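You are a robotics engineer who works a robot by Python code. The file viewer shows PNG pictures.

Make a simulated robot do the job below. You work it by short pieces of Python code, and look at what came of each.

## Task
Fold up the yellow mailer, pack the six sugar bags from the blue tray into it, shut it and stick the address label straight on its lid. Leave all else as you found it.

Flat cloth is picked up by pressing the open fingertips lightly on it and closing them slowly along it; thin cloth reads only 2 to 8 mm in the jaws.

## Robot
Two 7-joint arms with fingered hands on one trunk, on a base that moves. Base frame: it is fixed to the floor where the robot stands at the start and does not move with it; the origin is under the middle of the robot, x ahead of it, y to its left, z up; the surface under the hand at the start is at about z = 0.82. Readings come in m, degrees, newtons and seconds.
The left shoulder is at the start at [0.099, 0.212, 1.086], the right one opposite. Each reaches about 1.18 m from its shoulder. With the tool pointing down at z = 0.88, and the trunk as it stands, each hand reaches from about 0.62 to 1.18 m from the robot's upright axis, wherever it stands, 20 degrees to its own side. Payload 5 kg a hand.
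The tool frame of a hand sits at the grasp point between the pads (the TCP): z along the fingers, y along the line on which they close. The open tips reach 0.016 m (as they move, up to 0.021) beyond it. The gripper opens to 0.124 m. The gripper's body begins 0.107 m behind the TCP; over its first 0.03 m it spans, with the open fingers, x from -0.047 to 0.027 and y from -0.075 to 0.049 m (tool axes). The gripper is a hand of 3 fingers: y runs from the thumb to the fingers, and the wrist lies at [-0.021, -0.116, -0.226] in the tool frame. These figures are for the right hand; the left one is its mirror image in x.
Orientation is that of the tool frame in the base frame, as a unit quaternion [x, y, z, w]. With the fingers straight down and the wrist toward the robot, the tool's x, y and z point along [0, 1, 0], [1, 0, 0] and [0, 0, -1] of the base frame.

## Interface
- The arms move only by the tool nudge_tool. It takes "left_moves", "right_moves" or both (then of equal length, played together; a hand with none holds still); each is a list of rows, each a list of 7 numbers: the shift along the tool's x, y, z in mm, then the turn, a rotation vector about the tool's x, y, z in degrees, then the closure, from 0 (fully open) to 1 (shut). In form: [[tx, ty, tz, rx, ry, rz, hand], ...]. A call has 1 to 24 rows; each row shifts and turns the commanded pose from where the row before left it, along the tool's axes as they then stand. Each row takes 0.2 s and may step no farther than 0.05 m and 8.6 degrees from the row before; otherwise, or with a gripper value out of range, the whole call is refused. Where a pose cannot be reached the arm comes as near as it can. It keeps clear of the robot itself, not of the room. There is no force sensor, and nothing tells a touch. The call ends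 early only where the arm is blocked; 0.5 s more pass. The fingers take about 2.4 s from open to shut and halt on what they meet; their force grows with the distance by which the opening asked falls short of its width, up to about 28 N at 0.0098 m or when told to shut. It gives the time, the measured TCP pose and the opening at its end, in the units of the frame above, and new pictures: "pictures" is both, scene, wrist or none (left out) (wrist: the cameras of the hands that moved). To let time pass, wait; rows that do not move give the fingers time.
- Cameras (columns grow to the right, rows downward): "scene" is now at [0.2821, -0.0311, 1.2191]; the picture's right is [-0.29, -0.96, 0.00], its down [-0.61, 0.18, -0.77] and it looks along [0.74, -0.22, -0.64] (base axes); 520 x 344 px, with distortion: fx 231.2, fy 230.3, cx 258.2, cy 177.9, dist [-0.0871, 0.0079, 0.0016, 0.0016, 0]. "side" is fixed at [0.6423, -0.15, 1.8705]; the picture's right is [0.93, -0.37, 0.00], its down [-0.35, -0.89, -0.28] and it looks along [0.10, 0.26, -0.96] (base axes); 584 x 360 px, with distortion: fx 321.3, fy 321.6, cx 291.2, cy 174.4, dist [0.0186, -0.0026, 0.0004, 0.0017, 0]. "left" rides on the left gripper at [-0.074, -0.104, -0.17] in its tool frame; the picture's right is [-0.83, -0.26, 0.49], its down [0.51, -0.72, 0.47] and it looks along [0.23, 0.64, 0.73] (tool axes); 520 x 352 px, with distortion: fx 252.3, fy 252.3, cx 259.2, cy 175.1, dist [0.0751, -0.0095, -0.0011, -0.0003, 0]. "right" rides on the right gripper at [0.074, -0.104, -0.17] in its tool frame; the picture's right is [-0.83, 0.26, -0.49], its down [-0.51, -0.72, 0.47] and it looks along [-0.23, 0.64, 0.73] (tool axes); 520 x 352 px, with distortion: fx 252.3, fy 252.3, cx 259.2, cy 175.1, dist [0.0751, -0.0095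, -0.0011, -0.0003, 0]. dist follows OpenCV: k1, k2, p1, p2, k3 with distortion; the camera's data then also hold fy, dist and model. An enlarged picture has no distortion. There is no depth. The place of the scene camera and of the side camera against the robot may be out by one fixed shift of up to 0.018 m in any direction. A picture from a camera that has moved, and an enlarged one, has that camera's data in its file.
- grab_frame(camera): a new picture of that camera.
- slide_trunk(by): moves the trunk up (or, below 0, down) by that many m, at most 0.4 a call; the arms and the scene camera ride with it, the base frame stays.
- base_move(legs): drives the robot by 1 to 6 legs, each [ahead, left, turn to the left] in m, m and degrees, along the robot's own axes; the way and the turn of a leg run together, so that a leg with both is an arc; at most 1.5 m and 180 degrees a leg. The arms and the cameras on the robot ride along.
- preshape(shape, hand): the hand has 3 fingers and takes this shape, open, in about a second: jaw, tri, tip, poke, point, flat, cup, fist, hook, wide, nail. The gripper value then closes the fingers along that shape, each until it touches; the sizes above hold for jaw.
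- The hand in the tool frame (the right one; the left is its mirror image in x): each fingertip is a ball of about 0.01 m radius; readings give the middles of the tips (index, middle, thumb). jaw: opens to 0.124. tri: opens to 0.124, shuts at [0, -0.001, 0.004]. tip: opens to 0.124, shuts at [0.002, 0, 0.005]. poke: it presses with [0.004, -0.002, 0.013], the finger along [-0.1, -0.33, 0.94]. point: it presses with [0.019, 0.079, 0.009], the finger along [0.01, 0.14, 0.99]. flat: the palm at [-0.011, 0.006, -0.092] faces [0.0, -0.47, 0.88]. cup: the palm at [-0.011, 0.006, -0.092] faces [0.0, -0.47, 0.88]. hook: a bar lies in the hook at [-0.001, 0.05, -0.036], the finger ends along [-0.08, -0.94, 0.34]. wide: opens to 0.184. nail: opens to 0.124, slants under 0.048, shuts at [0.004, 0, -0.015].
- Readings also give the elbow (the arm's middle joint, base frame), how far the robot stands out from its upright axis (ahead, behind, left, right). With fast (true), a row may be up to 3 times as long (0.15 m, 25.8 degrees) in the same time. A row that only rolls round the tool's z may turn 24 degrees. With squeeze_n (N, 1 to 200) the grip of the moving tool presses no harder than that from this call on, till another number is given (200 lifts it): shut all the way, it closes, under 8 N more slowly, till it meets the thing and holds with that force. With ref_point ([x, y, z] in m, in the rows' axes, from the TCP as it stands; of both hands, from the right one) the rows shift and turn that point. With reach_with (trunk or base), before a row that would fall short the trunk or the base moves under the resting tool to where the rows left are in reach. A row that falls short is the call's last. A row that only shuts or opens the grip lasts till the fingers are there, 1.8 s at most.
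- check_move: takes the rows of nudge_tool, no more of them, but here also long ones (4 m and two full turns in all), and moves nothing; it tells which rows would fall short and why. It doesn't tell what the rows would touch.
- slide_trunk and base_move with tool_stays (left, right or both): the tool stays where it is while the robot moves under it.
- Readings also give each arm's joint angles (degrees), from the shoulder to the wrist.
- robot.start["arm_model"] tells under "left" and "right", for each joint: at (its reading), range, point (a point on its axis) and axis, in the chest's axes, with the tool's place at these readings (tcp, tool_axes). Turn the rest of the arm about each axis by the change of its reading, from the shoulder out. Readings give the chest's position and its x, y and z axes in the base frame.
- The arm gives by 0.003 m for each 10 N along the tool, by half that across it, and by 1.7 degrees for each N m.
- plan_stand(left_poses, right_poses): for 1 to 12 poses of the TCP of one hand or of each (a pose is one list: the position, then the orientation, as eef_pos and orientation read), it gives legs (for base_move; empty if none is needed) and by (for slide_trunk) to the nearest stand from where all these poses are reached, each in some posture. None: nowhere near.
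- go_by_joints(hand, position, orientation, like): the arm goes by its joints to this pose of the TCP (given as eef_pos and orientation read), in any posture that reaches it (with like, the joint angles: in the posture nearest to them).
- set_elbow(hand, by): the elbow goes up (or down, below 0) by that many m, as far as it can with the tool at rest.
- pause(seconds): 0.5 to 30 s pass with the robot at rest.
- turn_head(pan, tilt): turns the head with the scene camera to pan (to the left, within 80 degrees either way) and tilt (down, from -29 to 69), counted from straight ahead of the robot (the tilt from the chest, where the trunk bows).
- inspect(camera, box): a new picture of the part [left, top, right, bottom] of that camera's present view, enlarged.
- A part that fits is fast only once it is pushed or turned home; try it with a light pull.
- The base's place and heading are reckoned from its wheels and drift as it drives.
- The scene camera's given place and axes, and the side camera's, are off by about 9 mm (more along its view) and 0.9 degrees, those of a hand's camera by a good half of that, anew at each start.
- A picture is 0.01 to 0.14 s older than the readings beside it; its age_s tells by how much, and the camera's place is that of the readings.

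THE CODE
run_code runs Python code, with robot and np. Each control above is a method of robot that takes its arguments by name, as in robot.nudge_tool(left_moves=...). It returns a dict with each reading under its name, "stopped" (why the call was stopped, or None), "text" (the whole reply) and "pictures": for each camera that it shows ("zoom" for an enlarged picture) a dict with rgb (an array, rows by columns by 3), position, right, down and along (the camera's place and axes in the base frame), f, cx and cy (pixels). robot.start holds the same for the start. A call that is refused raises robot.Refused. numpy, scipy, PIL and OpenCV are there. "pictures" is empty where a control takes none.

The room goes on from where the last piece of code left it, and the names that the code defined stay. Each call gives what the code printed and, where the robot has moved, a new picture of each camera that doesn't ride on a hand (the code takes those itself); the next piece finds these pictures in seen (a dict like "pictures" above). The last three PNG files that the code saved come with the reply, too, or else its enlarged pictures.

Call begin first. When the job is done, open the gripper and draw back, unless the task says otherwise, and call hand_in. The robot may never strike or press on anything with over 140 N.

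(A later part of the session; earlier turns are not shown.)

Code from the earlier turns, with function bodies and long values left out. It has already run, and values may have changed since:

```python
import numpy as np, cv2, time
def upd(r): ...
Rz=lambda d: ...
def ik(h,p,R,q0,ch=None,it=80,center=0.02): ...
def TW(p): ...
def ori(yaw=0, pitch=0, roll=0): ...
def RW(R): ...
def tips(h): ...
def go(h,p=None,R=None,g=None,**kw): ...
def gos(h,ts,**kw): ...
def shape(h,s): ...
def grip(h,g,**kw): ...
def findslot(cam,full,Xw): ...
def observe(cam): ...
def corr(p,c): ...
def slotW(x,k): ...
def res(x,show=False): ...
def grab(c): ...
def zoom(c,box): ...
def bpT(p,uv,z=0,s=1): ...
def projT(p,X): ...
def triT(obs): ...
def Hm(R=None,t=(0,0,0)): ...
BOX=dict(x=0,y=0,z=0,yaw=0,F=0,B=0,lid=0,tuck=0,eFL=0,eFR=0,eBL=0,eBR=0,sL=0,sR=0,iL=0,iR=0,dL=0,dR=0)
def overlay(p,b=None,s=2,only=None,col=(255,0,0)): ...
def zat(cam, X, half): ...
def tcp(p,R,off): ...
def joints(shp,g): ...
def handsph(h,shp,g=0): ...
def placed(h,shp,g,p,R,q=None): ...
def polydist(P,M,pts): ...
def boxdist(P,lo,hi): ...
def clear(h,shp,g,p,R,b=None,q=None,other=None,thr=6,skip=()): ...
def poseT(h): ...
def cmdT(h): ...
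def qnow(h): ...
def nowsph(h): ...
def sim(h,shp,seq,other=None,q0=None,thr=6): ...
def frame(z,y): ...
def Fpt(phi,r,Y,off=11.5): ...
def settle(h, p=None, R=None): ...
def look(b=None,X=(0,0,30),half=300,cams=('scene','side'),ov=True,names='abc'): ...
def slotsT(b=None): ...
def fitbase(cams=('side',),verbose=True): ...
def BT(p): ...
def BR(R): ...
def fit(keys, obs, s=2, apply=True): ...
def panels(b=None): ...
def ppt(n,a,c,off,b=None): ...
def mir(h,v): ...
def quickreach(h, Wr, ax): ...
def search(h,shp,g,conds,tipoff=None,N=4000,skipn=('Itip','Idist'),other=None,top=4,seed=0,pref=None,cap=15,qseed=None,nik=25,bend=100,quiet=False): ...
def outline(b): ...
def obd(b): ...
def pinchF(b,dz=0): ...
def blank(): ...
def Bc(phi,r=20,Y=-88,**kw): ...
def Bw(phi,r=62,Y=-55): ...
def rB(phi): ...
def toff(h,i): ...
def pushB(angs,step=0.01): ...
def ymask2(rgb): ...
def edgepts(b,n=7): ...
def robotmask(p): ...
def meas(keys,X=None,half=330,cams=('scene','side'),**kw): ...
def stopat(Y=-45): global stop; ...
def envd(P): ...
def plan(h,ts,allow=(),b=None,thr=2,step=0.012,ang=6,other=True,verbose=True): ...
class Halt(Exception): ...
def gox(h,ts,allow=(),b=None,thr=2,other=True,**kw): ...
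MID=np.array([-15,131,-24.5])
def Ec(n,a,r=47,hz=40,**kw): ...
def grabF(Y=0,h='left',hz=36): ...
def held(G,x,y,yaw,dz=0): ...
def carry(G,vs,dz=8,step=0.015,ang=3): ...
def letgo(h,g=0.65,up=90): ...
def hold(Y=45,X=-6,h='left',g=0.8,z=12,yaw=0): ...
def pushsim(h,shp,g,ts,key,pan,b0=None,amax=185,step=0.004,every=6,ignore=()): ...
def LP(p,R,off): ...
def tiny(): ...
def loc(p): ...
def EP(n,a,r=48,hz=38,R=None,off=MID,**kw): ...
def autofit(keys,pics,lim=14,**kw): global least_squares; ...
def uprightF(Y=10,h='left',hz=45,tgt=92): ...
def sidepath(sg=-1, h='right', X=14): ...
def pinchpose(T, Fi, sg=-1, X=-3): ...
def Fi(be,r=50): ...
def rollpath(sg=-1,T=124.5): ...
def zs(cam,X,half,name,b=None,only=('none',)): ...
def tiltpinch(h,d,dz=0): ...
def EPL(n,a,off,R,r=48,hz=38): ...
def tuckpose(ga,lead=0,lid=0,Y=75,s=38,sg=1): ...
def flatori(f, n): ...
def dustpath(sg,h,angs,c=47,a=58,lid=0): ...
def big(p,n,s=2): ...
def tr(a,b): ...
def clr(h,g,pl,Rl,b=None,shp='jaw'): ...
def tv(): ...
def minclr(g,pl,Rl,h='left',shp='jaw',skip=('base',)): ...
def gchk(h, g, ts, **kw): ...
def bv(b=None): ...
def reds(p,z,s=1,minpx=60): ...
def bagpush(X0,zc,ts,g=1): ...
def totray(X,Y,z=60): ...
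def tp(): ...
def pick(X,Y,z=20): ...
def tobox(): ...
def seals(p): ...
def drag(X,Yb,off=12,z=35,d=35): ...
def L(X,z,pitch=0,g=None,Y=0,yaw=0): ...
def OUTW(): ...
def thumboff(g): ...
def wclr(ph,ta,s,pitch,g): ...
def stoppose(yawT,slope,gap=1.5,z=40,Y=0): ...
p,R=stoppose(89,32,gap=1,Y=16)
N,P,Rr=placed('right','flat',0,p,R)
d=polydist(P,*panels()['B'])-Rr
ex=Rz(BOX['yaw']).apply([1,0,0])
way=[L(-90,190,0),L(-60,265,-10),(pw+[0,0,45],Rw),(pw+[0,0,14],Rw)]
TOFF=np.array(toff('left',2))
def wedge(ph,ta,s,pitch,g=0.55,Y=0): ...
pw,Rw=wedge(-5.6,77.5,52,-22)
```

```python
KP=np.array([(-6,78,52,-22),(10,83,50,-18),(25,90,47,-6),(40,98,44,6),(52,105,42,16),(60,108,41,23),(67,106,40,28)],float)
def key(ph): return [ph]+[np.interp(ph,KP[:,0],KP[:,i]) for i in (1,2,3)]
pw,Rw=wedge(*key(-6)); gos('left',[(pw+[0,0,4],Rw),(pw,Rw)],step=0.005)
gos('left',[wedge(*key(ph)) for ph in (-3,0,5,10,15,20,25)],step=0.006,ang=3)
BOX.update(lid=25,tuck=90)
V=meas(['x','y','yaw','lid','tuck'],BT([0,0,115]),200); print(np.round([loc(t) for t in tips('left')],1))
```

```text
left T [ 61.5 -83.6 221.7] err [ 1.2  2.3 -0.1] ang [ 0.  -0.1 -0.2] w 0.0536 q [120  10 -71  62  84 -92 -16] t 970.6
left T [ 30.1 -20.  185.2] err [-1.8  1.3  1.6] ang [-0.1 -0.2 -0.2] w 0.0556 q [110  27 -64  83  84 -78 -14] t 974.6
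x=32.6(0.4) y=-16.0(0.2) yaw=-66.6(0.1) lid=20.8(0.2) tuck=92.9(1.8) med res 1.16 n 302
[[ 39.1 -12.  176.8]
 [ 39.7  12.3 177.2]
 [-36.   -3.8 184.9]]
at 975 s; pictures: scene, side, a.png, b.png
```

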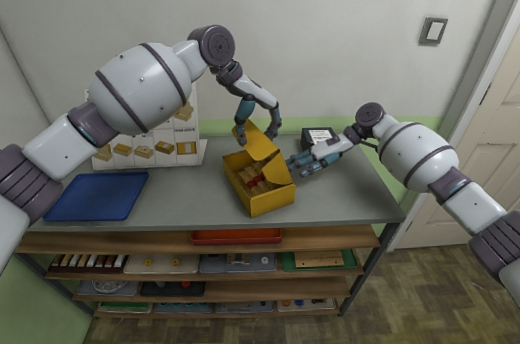

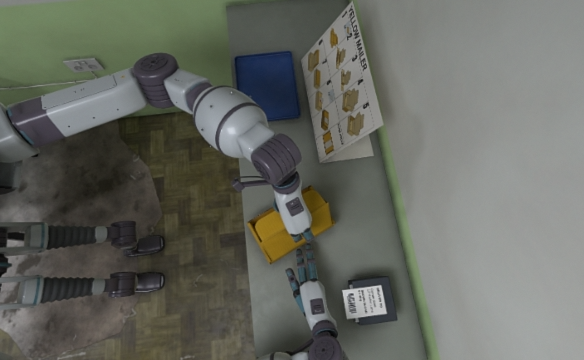

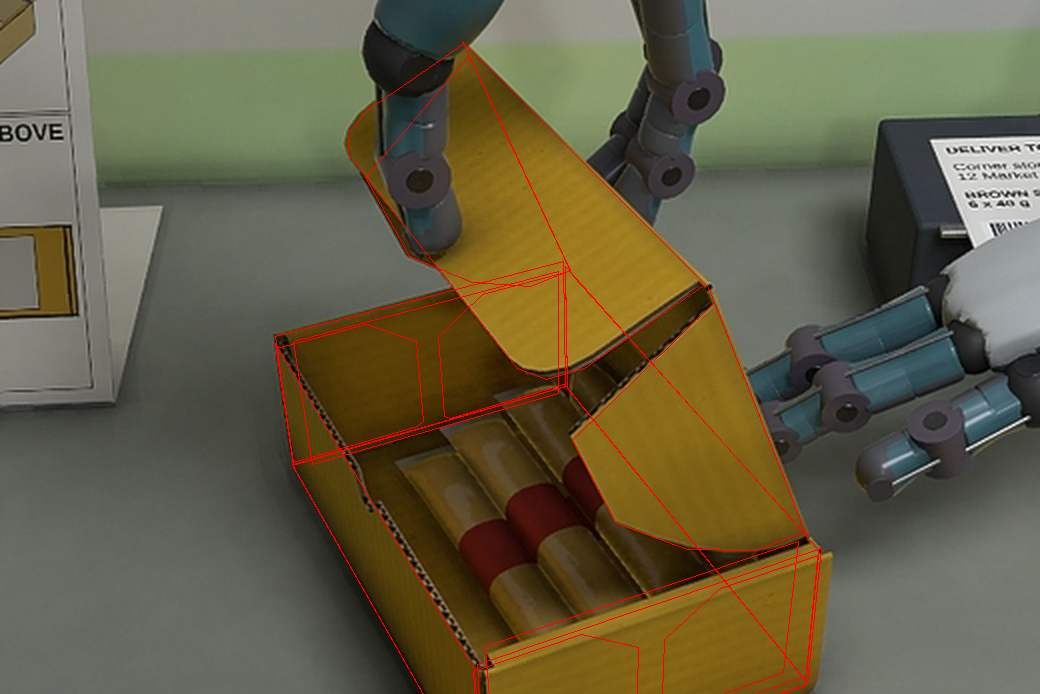

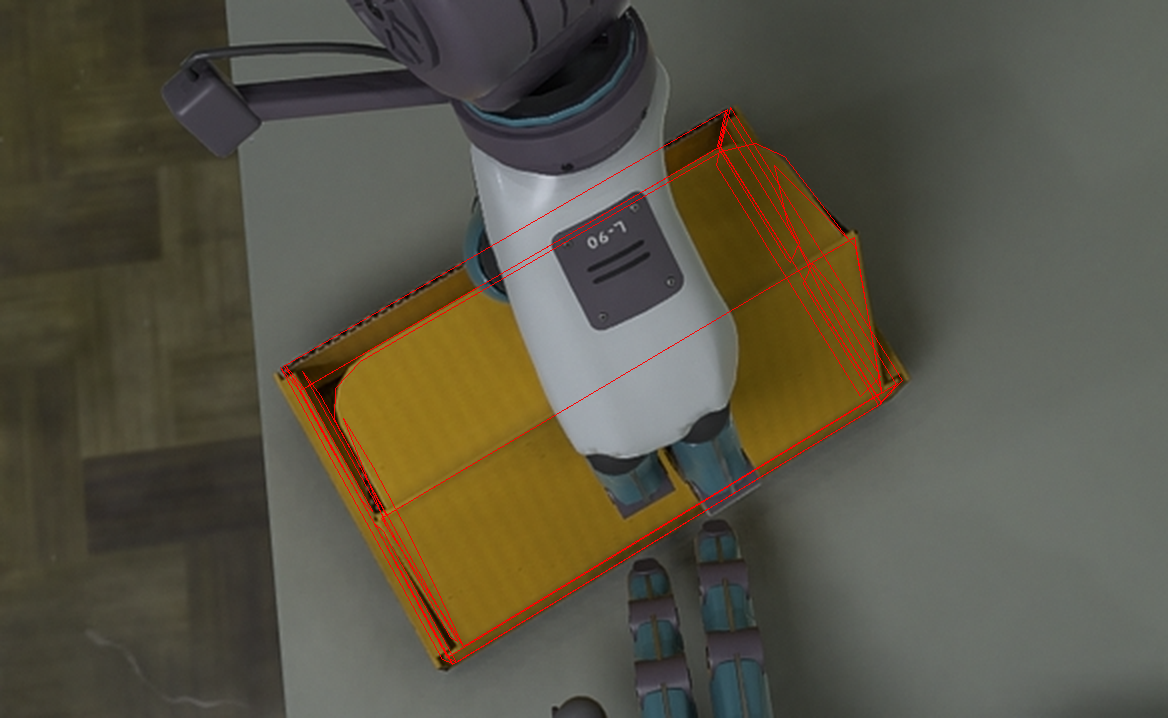

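```python
FOFF=np.array([toff('left',0),toff('left',1)]); TOFF=np.array(toff('left',2)); print(FOFF,TOFF)
def inpanel(n,P,b=None):
    M=panels(b)[n][0]; return (np.linalg.inv(M)@np.r_[P,1])[:3]
def contact(b=None):
    T=tips('left'); print('fingers on lid',[np.round(inpanel('lid',t,b),1).tolist() for t in T[:2]],'thumb on tuck',np.round(inpanel('tuck',T[2],b),1))
contact()
pL=zat('side',BT([40,100,90]),70); pR=zat('side',BT([40,-100,90]),70); pS=zat('scene',BT([40,-100,90]),80)
big(pL,'a.png'); big(pR,'b.png'); big(pS,'c.png')
```

```text
[[-8.2 37.1  4.6]
 [16.1 37.7  4.2]] [  0.1 -38.4   4.2]
fingers on lid [[109.4, -12.0, -9.3], [109.5, 12.3, -10.0]] thumb on tuck [ 57.1  -3.8 -13. ]
at 975 s; pictures: a.png, b.png, c.png
```

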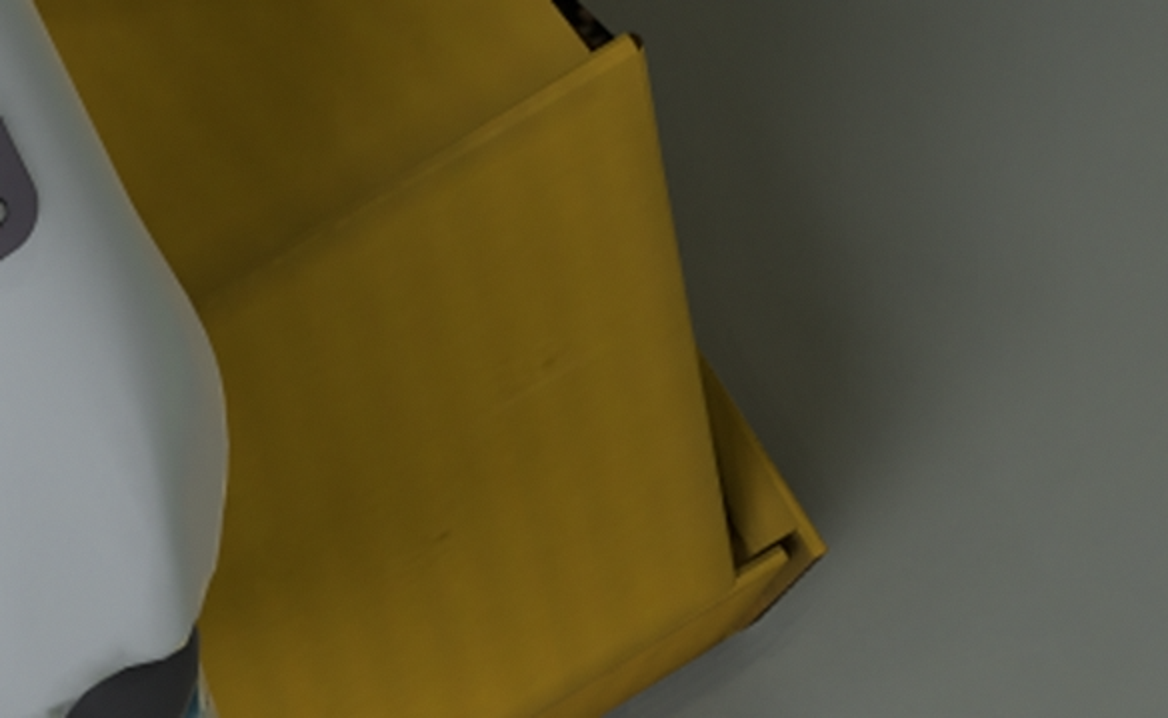

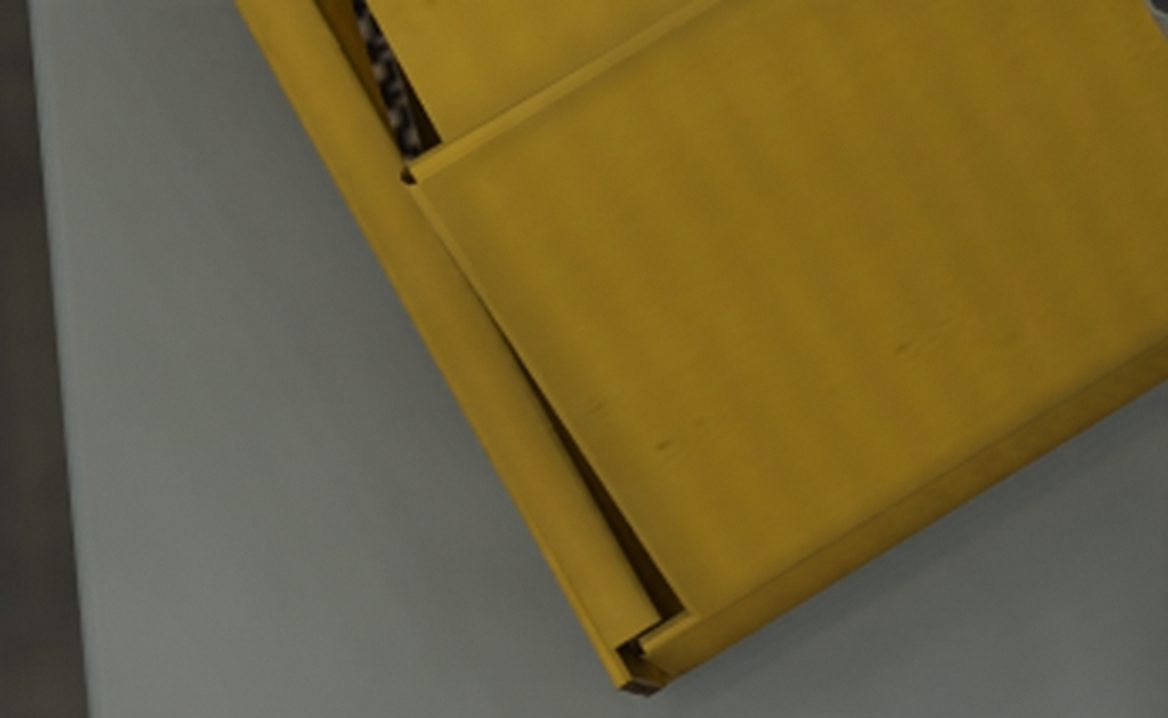

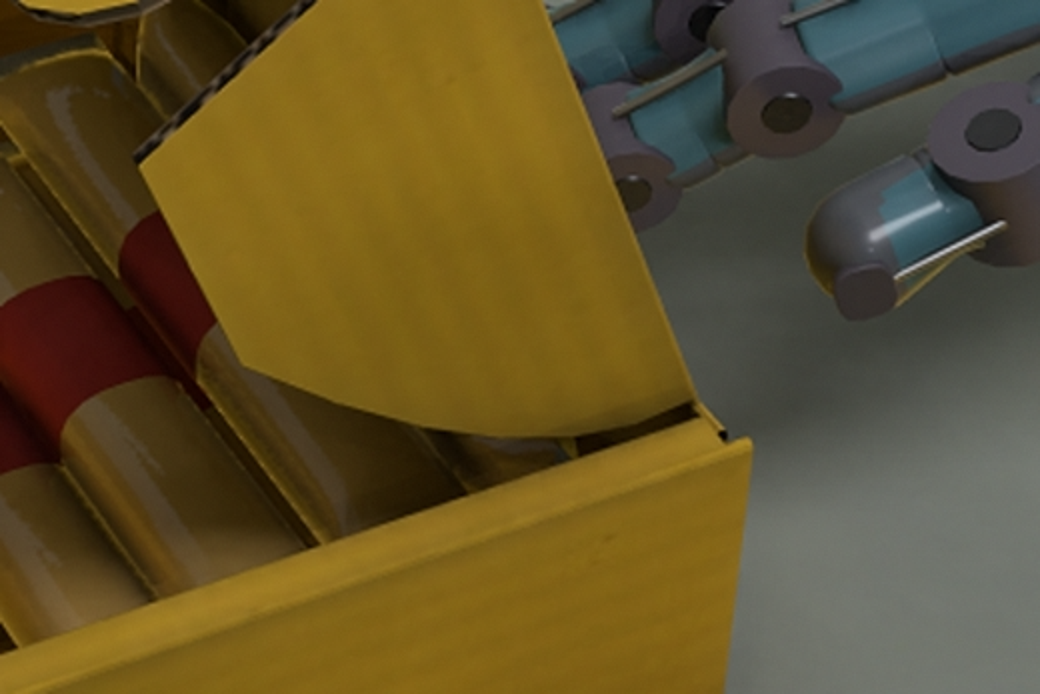

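```python
from scipy.optimize import brentq
def wedge2(ph,ta,s,to=-12.5,fo=-10,Y=-2):
    b={'lid':ph,'tuck':ta}; T=ppt('tuck',s,Y,to,b)
    def f(pitch):
        R=BR(ori(0,pitch)); p=tcp(T,R,TOFF); return inpanel('lid',p+R.apply(FOFF.mean(0)),b)[2]-fo
    pitch=brentq(f,-45,60); R=BR(ori(0,pitch)); p=tcp(T,R,TOFF)
    return p,R,pitch,inpanel('lid',p+R.apply(FOFF.mean(0)),b)[0]
ks=[(24,93,55),(29,94.5,52),(35,97,48),(42,100,45)]
for k in ks+[(50,104,43),(58,107,41),(66,106,40)]:
    p,R,pi_,a=wedge2(*k); print(k,np.round(loc(p)),round(pi_,1),round(a))
gos('left',[wedge2(*k)[:2] for k in ks],step=0.005,ang=2.5)
BOX.update(lid=42,tuck=100)
V=meas(['x','y','yaw','lid','tuck'],BT([0,0,95]),200); contact()
```

```text
Traceback (most recent call last):
  File "code153", line 10, in <module>
    p,R,pi_,a=wedge2(*k); print(k,np.round(loc(p)),round(pi_,1),round(a))
              ~~~~~~^^^^
  File "code153", line 6, in wedge2
    pitch=brentq(f,-45,60); R=BR(ori(0,pitch)); p=tcp(T,R,TOFF)
ValueError: f(a) and f(b) must have different signs
at 975 s; pictures: none, as the robot has not moved
```

```python
def wedge2(ph,ta,s,to=-12.5,fo=-10,Y=-2):
    b={'lid':ph,'tuck':ta}; T=ppt('tuck',s,Y,to,b)
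    def f(pitch):
        R=BR(ori(0,pitch)); p=tcp(T,R,TOFF); return inpanel('lid',p+R.apply(FOFF.mean(0)),b)[2]-fo
    pitch=brentq(f,ph-80,ph); R=BR(ori(0,pitch)); p=tcp(T,R,TOFF)
    return p,R,pitch,inpanel('lid',p+R.apply(FOFF.mean(0)),b)[0]
for k in ks+[(50,104,43),(58,107,41),(66,106,40)]:
    p,R,pi_,a=wedge2(*k); print(k,np.round(loc(p)),round(pi_,1),round(a))
print(np.round(loc(cmdT('left')[0])))
gos('left',[wedge2(*k)[:2] for k in ks],step=0.005,ang=2.5)
BOX.update(lid=42,tuck=100)
V=meas(['x','y','yaw','lid','tuck'],BT([0,0,95]),200); contact()
```

```text
(24, 93, 55) [ -1.  -2. 180.] -5.5 106
(29, 94.5, 52) [ -7.  -2. 171.] -4.4 100
(35, 97, 48) [-13.  -2. 160.] -3.1 93
(42, 100, 45) [-19.  -2. 147.] 0.8 88
(50, 104, 43) [-26.  -2. 132.] 6.8 83
(58, 107, 41) [-30.  -2. 118.] 12.8 80
(66, 106, 40) [-36.  -2. 104.] 19.8 80
[  5.  -3. 184.]
left T [ 21.9   1.4 150.7] err [-1.   0.3  3.7] ang [-0.3 -0.  -0.2] w 0.0556 q [104  32 -62  89  85 -71 -17] t 977.4
x=29.9(0.3) y=-16.6(0.2) yaw=-66.5(0.1) lid=41.3(0.3) tuck=95.5(0.5) med res 0.81 n 316
fingers on lid [[90.7, -9.0, -11.0], [89.7, 14.6, -11.6]] thumb on tuck [ 45.1  -0.  -11. ]
at 977 s; pictures: scene, side, a.png, b.png
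```

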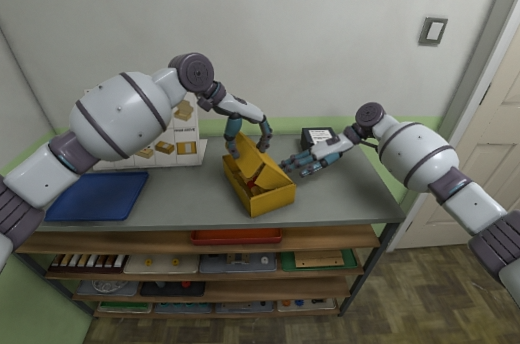

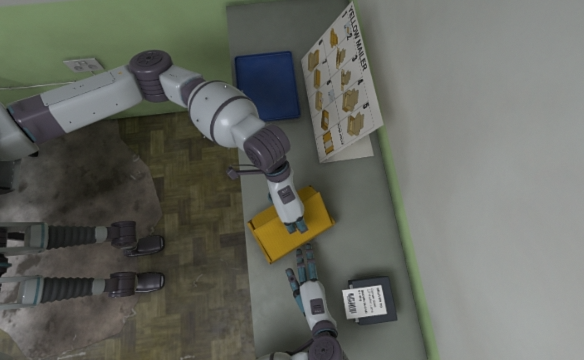

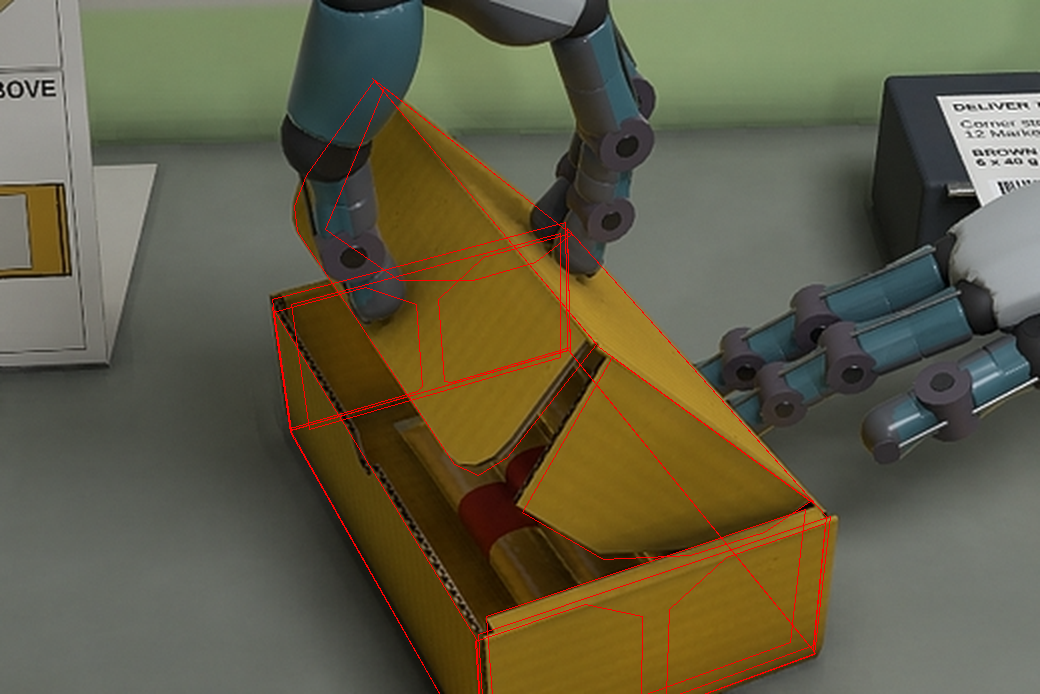

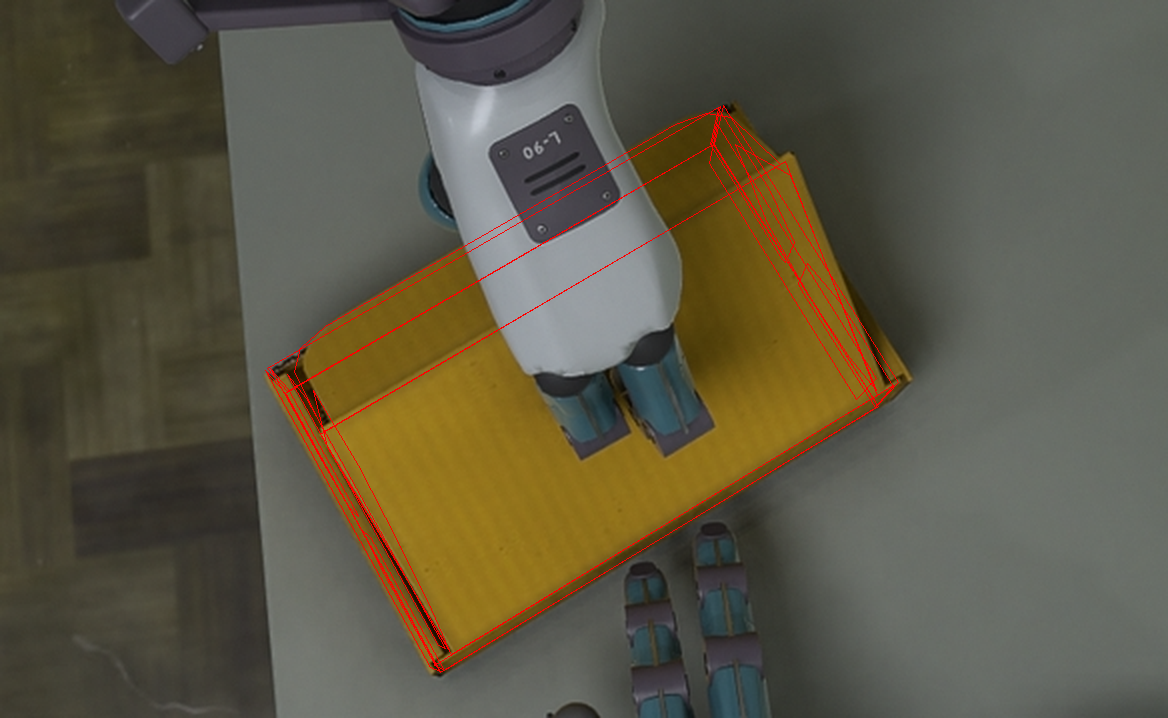

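```python
W2=lambda *k: wedge2(*k,to=-11,fo=-11,Y=0)[:2]
gos('left',[W2(*k) for k in [(45,100,44),(50,104,42.5),(56,108,41)]],step=0.005,ang=2.5)
BOX.update(lid=56,tuck=106)
V=meas(['x','y','yaw','lid','tuck'],BT([0,0,75]),190); contact(); print('tip',np.round(loc(ppt('tuck',64,0,0)),1))
big(zoom('left',[130,60,520,324]),'c.png')
```

```text
left T [ 18.1   9.7 123.5] err [-1.2  2.   2.8] ang [-0.3 -0.2 -0.1] w 0.0549 q [ 96  37 -58  93  86 -60 -21] t 979.5
x=29.7(0.3) y=-16.9(0.2) yaw=-66.5(0.1) lid=54.2(0.3) tuck=92.0(78.7) med res 0.83 n 308
fingers on lid [[81.8, -8.8, -9.1], [80.9, 14.8, -9.7]] thumb on tuck [45.9  0.2 -1.4]
tip [-74.5   0.   95.7]
at 980 s; pictures: scene, side, a.png, b.png, c.png
```

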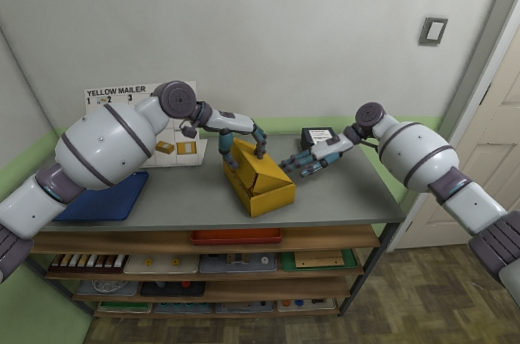

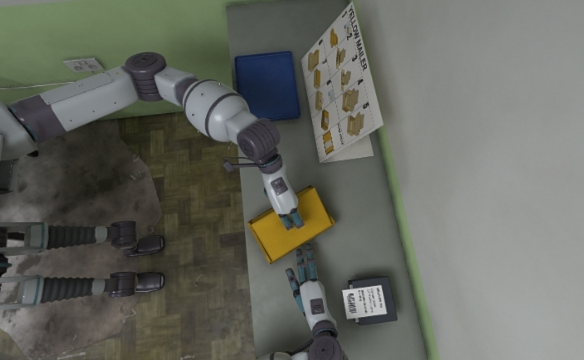

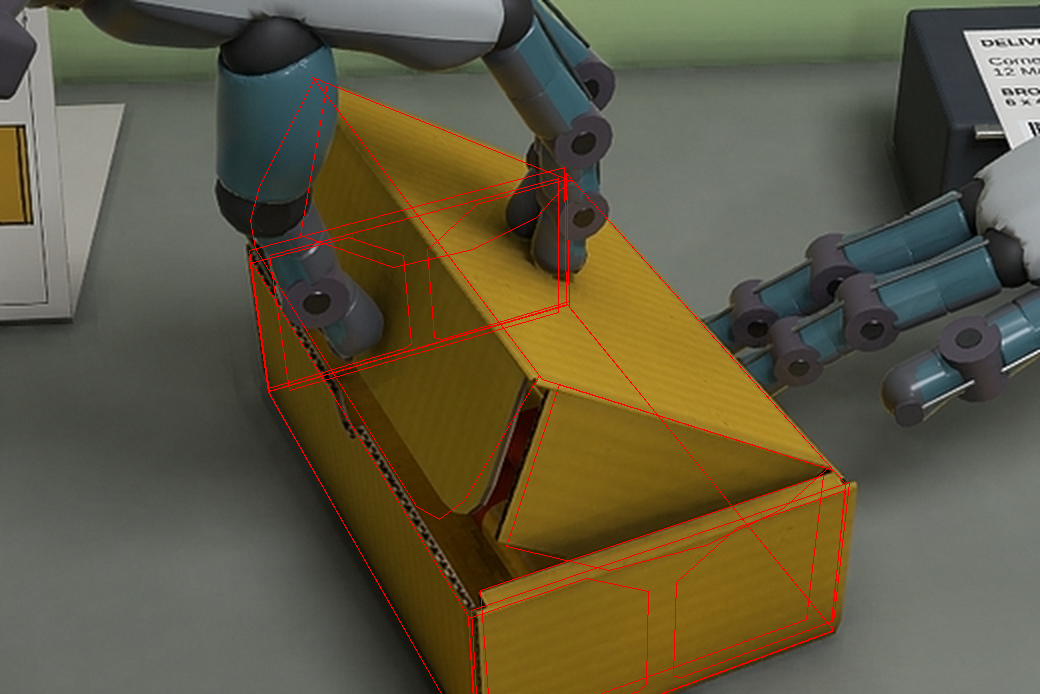

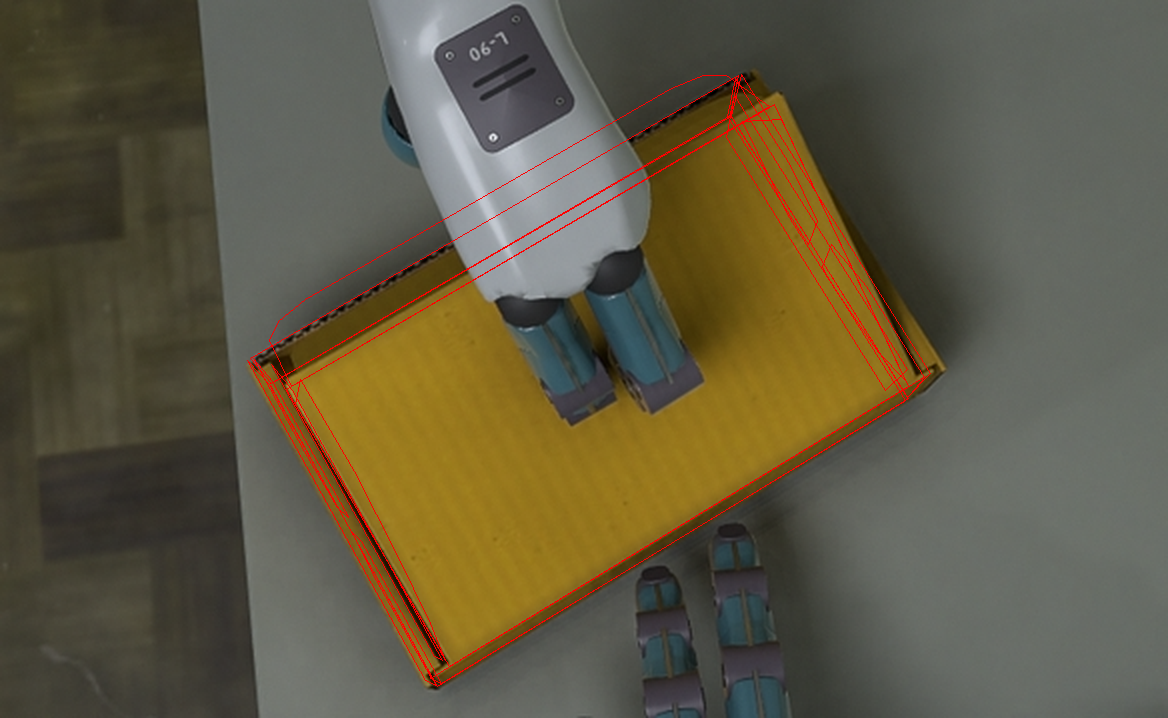

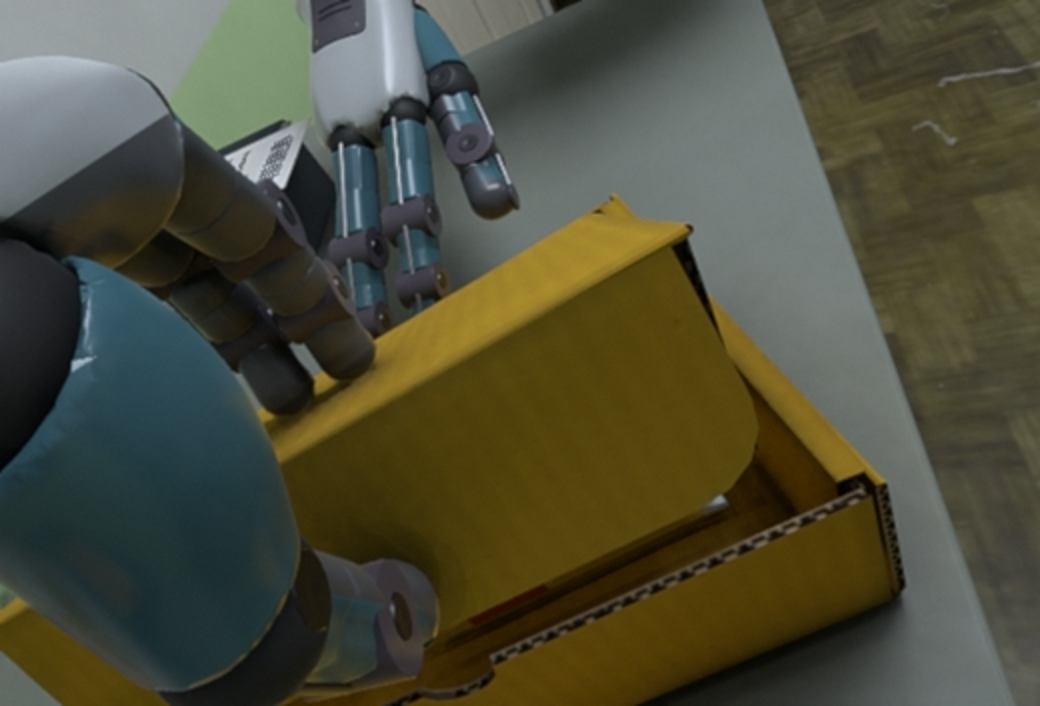

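```python
def fromcontact(fo=-11,to=-11):
    T=tips('left'); F_=(T[0]+T[1])/2
    BOX['lid']=brentq(lambda a: inpanel('lid',F_,{'lid':a})[2]-fo,20,100)
    BOX['tuck']=brentq(lambda a: inpanel('tuck',T[2],{'tuck':a})[2]-to,70,125)
    print('lid %.1f tuck %.1f'%(BOX['lid'],BOX['tuck']),'tip',np.round(loc(ppt('tuck',64,0,0)),1)); contact()
fromcontact()
overlay(zat('scene',BT([-40,-40,85]),130)).save('a.png'); overlay(zoom('left',[130,60,520,324])).save('b.png'); tiny()
```

```text
lid 55.3 tuck 103.8 tip [-63.2   0.   87. ]
fingers on lid [[81.6, -8.8, -10.7], [80.6, 14.8, -11.3]] thumb on tuck [ 41.9   0.2 -11. ]
at 980 s; pictures: a.png, b.png, t.png
```

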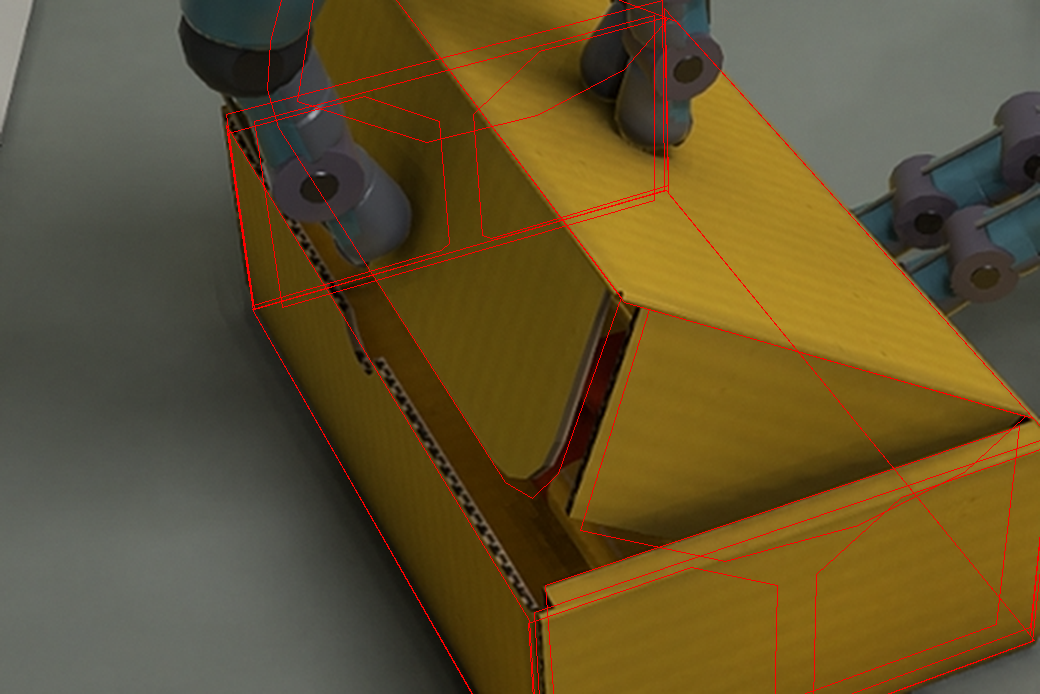

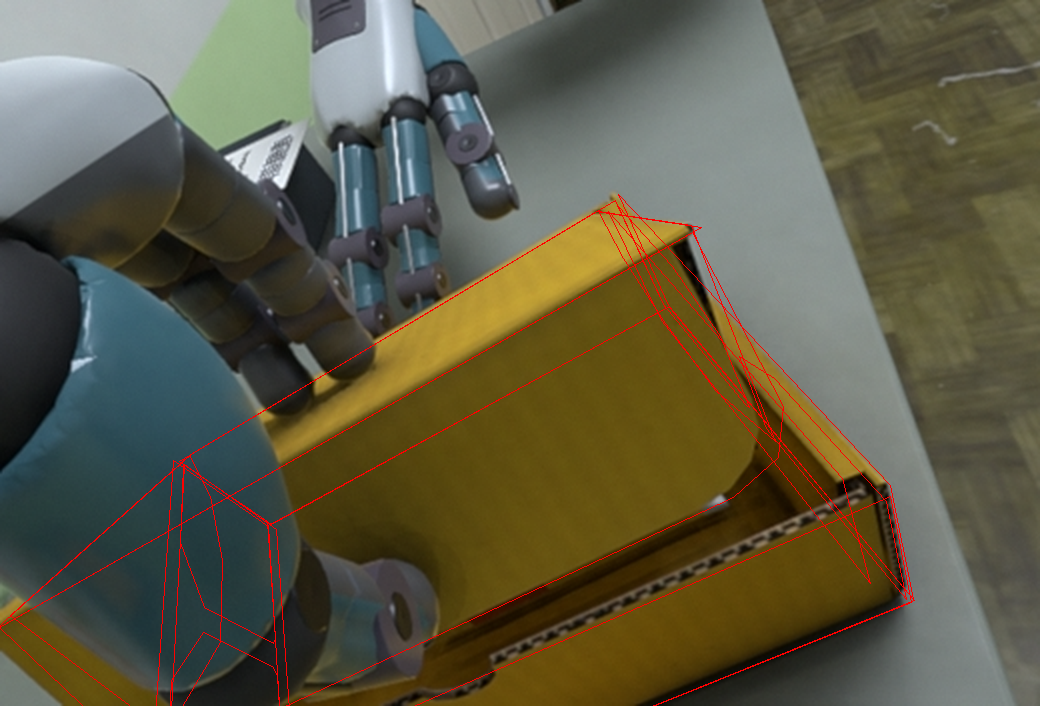

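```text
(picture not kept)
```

```python
gos('left',[W2(*k) for k in [(60,109,40.5),(64,108,40),(68,106,39)]],step=0.004,ang=2)
fromcontact(); print('thumb',np.round(loc(tips('left')[2]),1))
overlay(zat('scene',BT([-40,-40,75]),130)).save('a.png'); overlay(zoom('left',[130,60,520,324])).save('b.png'); tiny()
```

```text
left T [ 14.5  16.5 104.1] err [-1.1  1.2  3.2] ang [-0.2 -0.1 -0.1] w 0.0553 q [ 89  40 -54  95  91 -51 -28] t 981.2
lid 66.3 tuck 103.6 tip [-63.9  -0.   61.4]
fingers on lid [[80.5, -8.4, -10.9], [80.1, 14.3, -11.1]] thumb on tuck [ 40.9  -0.5 -11. ]
thumb [-70.9  -0.5  86. ]
at 981 s; pictures: scene, side, a.png, b.png, t.png
```

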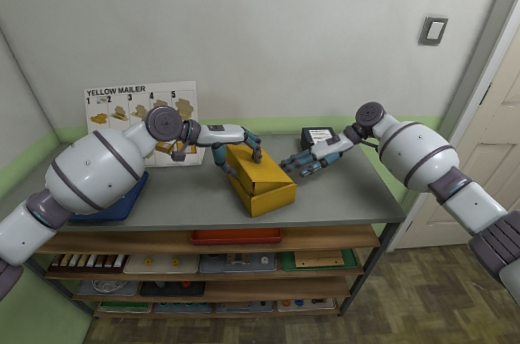

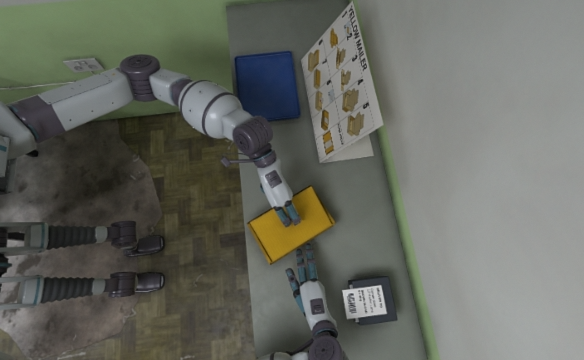

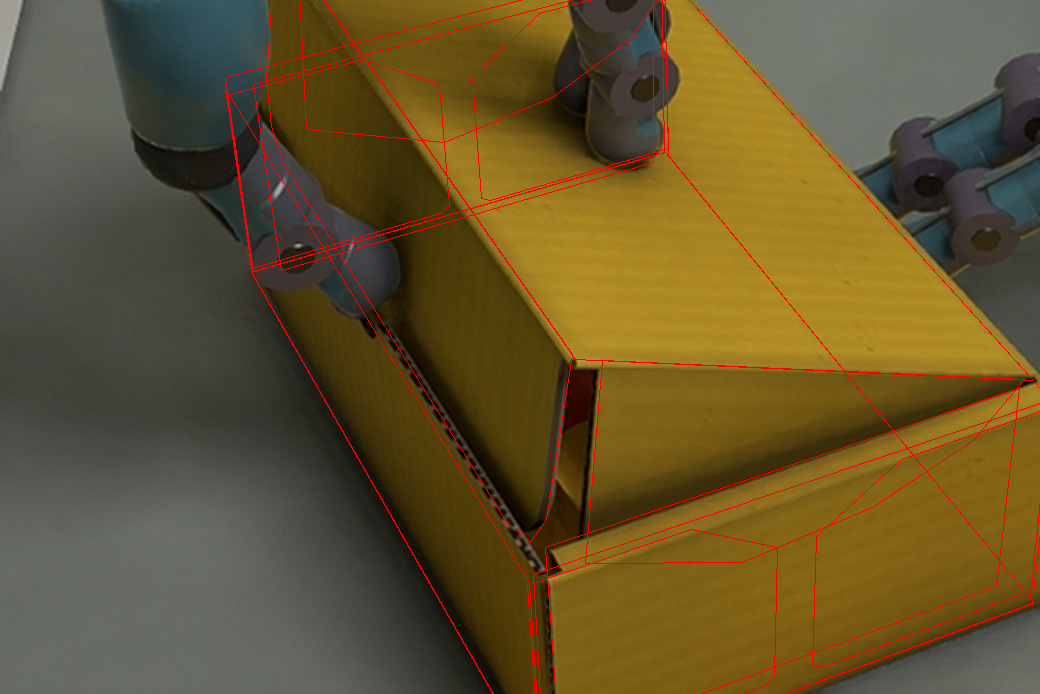

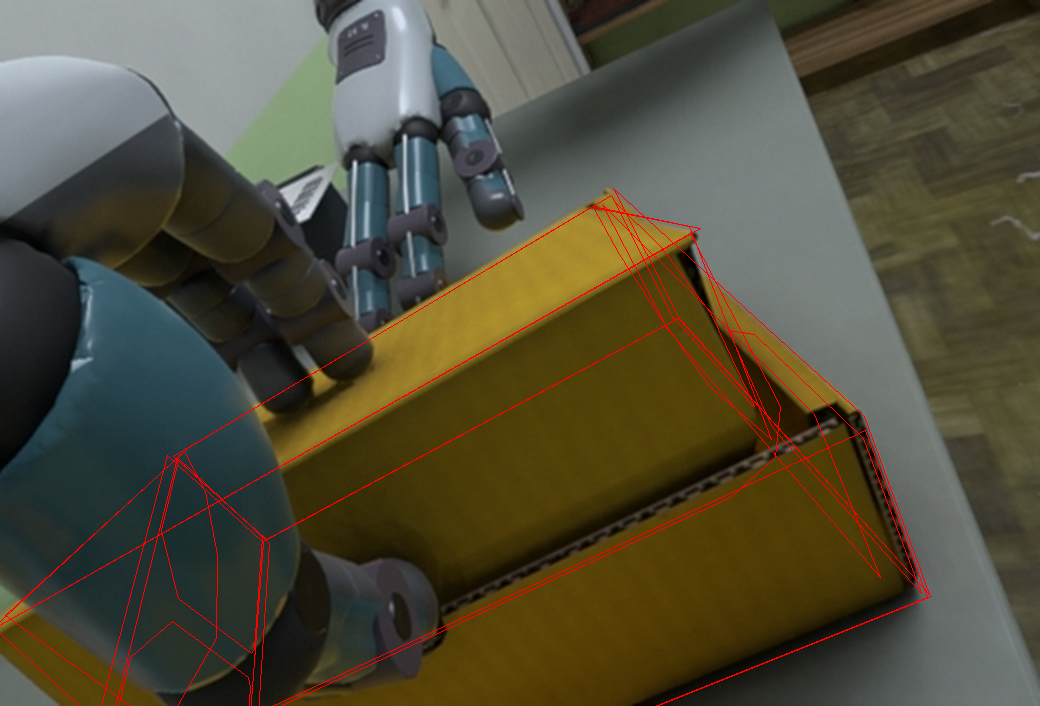

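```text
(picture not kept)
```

```python
def press(ph,pitch,a=80,fo=-11,Y=3):
    R=BR(ori(0,pitch)); return tcp(ppt('lid',a,Y,fo,{'lid':ph}),R,FOFF.mean(0)),R
print(np.round(loc(cmdT('left')[0]),1))
seq=[(69,16),(70,9),(72,2),(76,-4),(81,-7),(86,-8)]
for ph,pi_ in seq:
    p,R=press(ph,pi_); T=p+R.apply(TOFF); print(ph,np.round(loc(p)),'thumb',np.round(loc(T)),np.round(inpanel('tuck',T,{'lid':ph,'tuck':np.interp(ph,[66,90],[99,88])}),1))
gos('left',[press(*k) for k in seq],step=0.004,ang=2.5)
T=tips('left'); BOX['lid']=brentq(lambda a: inpanel('lid',(T[0]+T[1])/2,{'lid':a})[2]+11,20,100); BOX['tuck']=91; print(BOX['lid'])
V=meas(['x','y','yaw'],BT([0,0,60]),170); big(zoom('left',[130,60,520,324]),'c.png')
```

```text
[-35.2  -0.1 100.9]
69 [-38.  -1. 104.] thumb [-74.  -1.  89.] [ 32.8  -0.9 -11.5]
70 [-39.  -1. 107.] thumb [-77.  -1.  97.] [ 23.3  -0.8 -15.7]
72 [-41.  -1. 109.] thumb [-79.  -1. 104.] [ 12.2  -0.9 -18.9]
76 [-42.  -1. 108.] thumb [-81.  -1. 106.] [ -0.2  -0.9 -20.8]
81 [-44.  -1. 103.] thumb [-83.  -1. 104.] [ -9.9  -0.9 -21.4]
86 [-46.  -1.  97.] thumb [-84.  -1.  98.] [-17.   -0.9 -21.6]
left T [10.4 25.2 98.7] err [-0.3  0.6  1.7] ang [-0.6 -0.2  0.1] w 0.0558 q [103  32 -66  88  82 -75 -16] t 985.0
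85.15293923612602
x=30.0(0.3) y=-19.2(0.2) yaw=-65.8(0.2) med res 0.83 n 238
at 985 s; pictures: scene, side, a.png, b.png, c.png
```

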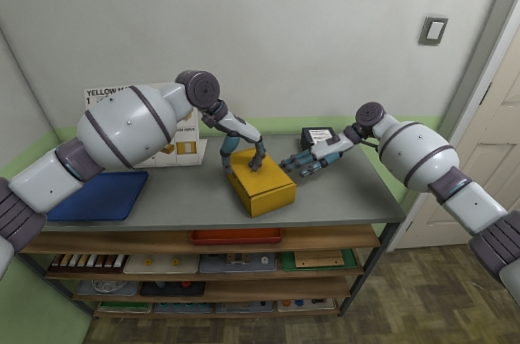

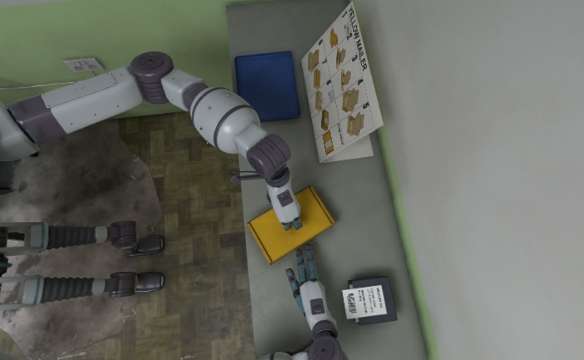

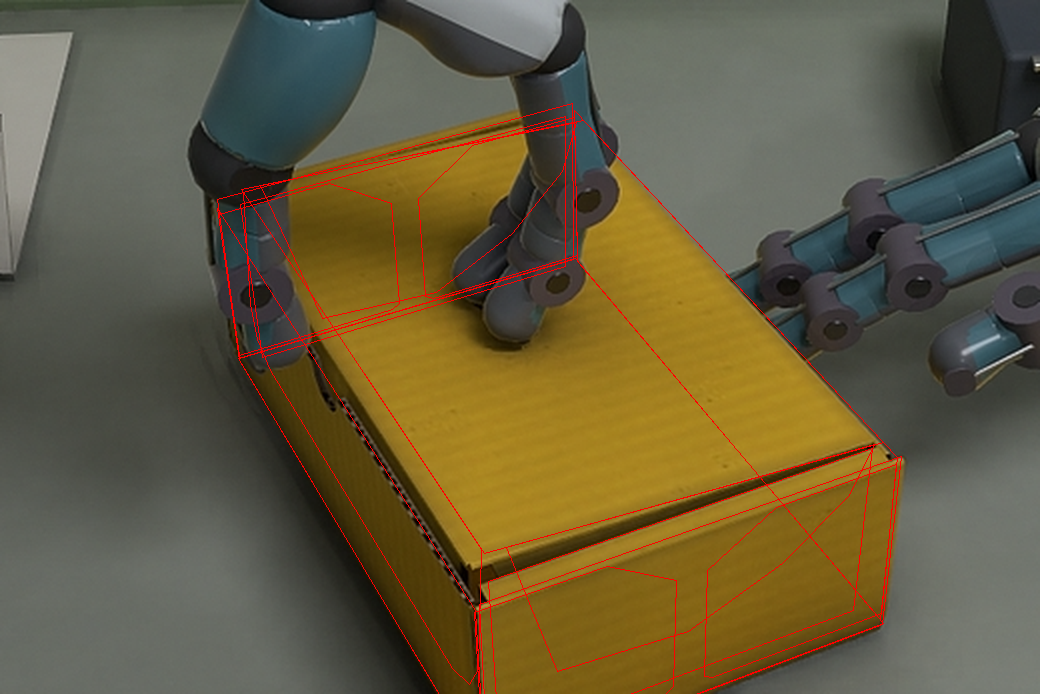

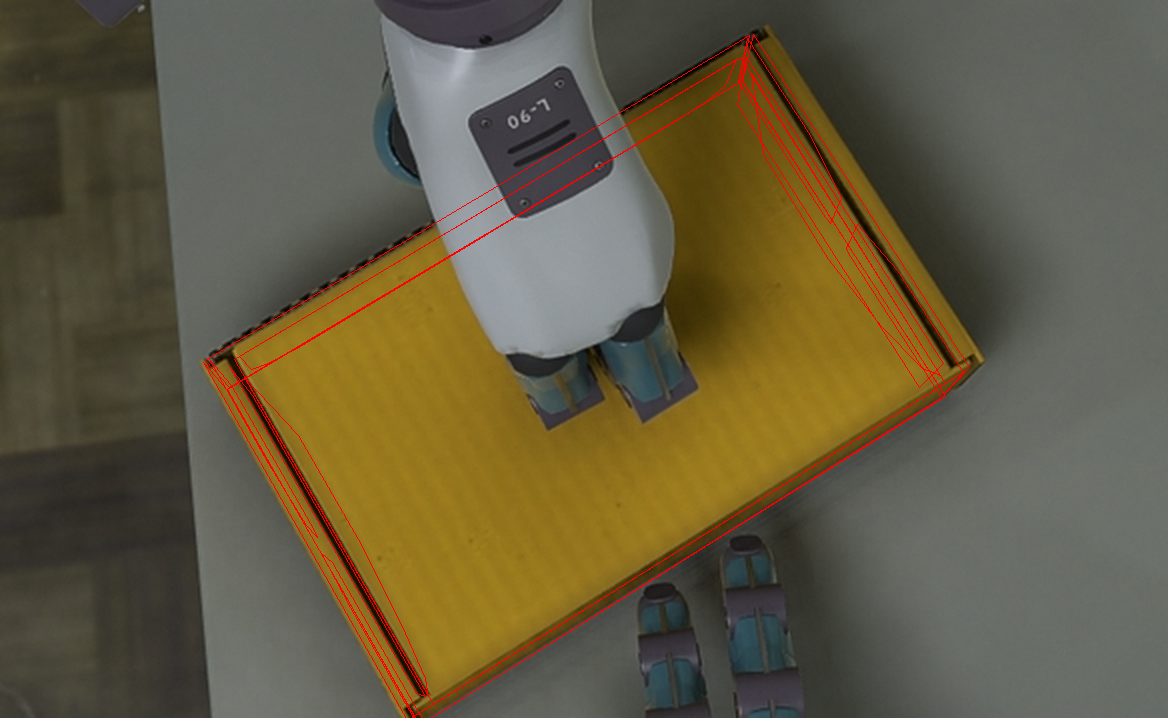

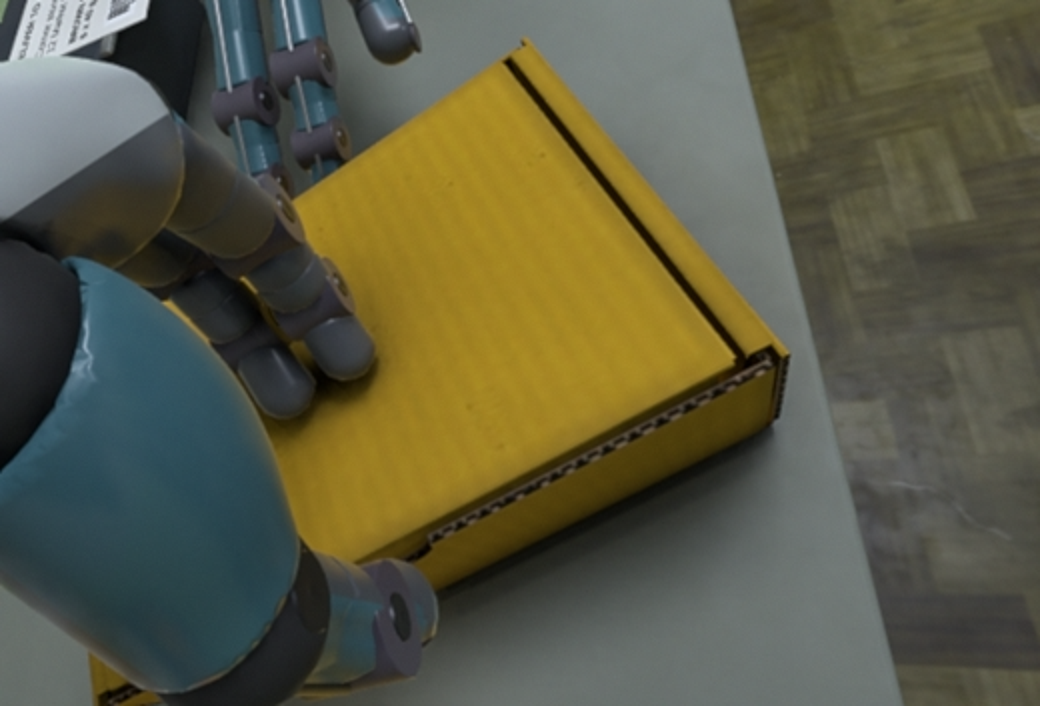

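```python
for ph in (89,91.5,93.5):
    gos('left',[press(ph,-8)],step=0.003); print(np.round([loc(t) for t in tips('left')[:2]],1))
pc=zat('scene',BT([-20,-90,60]),90); big(pc,'a.png')
gos('left',[press(88,-8)],step=0.003); p_,R_=cmdT('left'); gos('left',[(p_+[0,0,35],R_)],step=0.008)
upd(robot.pause(seconds=2))
pc=zat('scene',BT([-20,-90,60]),90); big(pc,'b.png'); big(zoom('left',[130,60,520,324]),'c.png')
```

```text
left T [ 8.7 23.9 92.2] err [-1.4  1.2 -0.6] ang [-0.1 -0.  -0.3] w 0.0555 q [103  32 -66  88  82 -74 -15] t 985.9
[[-11.7 -10.5  82. ]
 [-13.   13.1  82.2]]
left T [ 9.8 23.7 91.5] err [-0.1  0.6  2.2] ang [-0.2 -0.2 -0.2] w 0.0546 q [103  32 -66  88  82 -74 -15] t 986.7
[[-11.6  -9.4  81.9]
 [-12.3  14.1  81.6]]
left T [ 9.3 23.9 91.2] err [-0.6  0.5  4.7] ang [-0.8 -0.4 -0.1] w 0.0549 q [103  33 -66  88  82 -74 -15] t 987.1
[[-11.9  -9.1  82.4]
 [-12.6  13.8  81.7]]
left T [ 8.  24.2 94. ] err [-2.2  1.6 -0.2] ang [-0.2 -0.1 -0.2] w 0.0555 q [103  32 -66  88  82 -75 -15] t 988.2
left T [  9.2  24.4 130.3] err [-1.   1.8  1.1] ang [-0.2 -0.1 -0.2] w 0.0551 q [105  32 -65  89  83 -77 -14] t 989.6
at 992 s; pictures: scene, side, a.png, b.png, c.png
```

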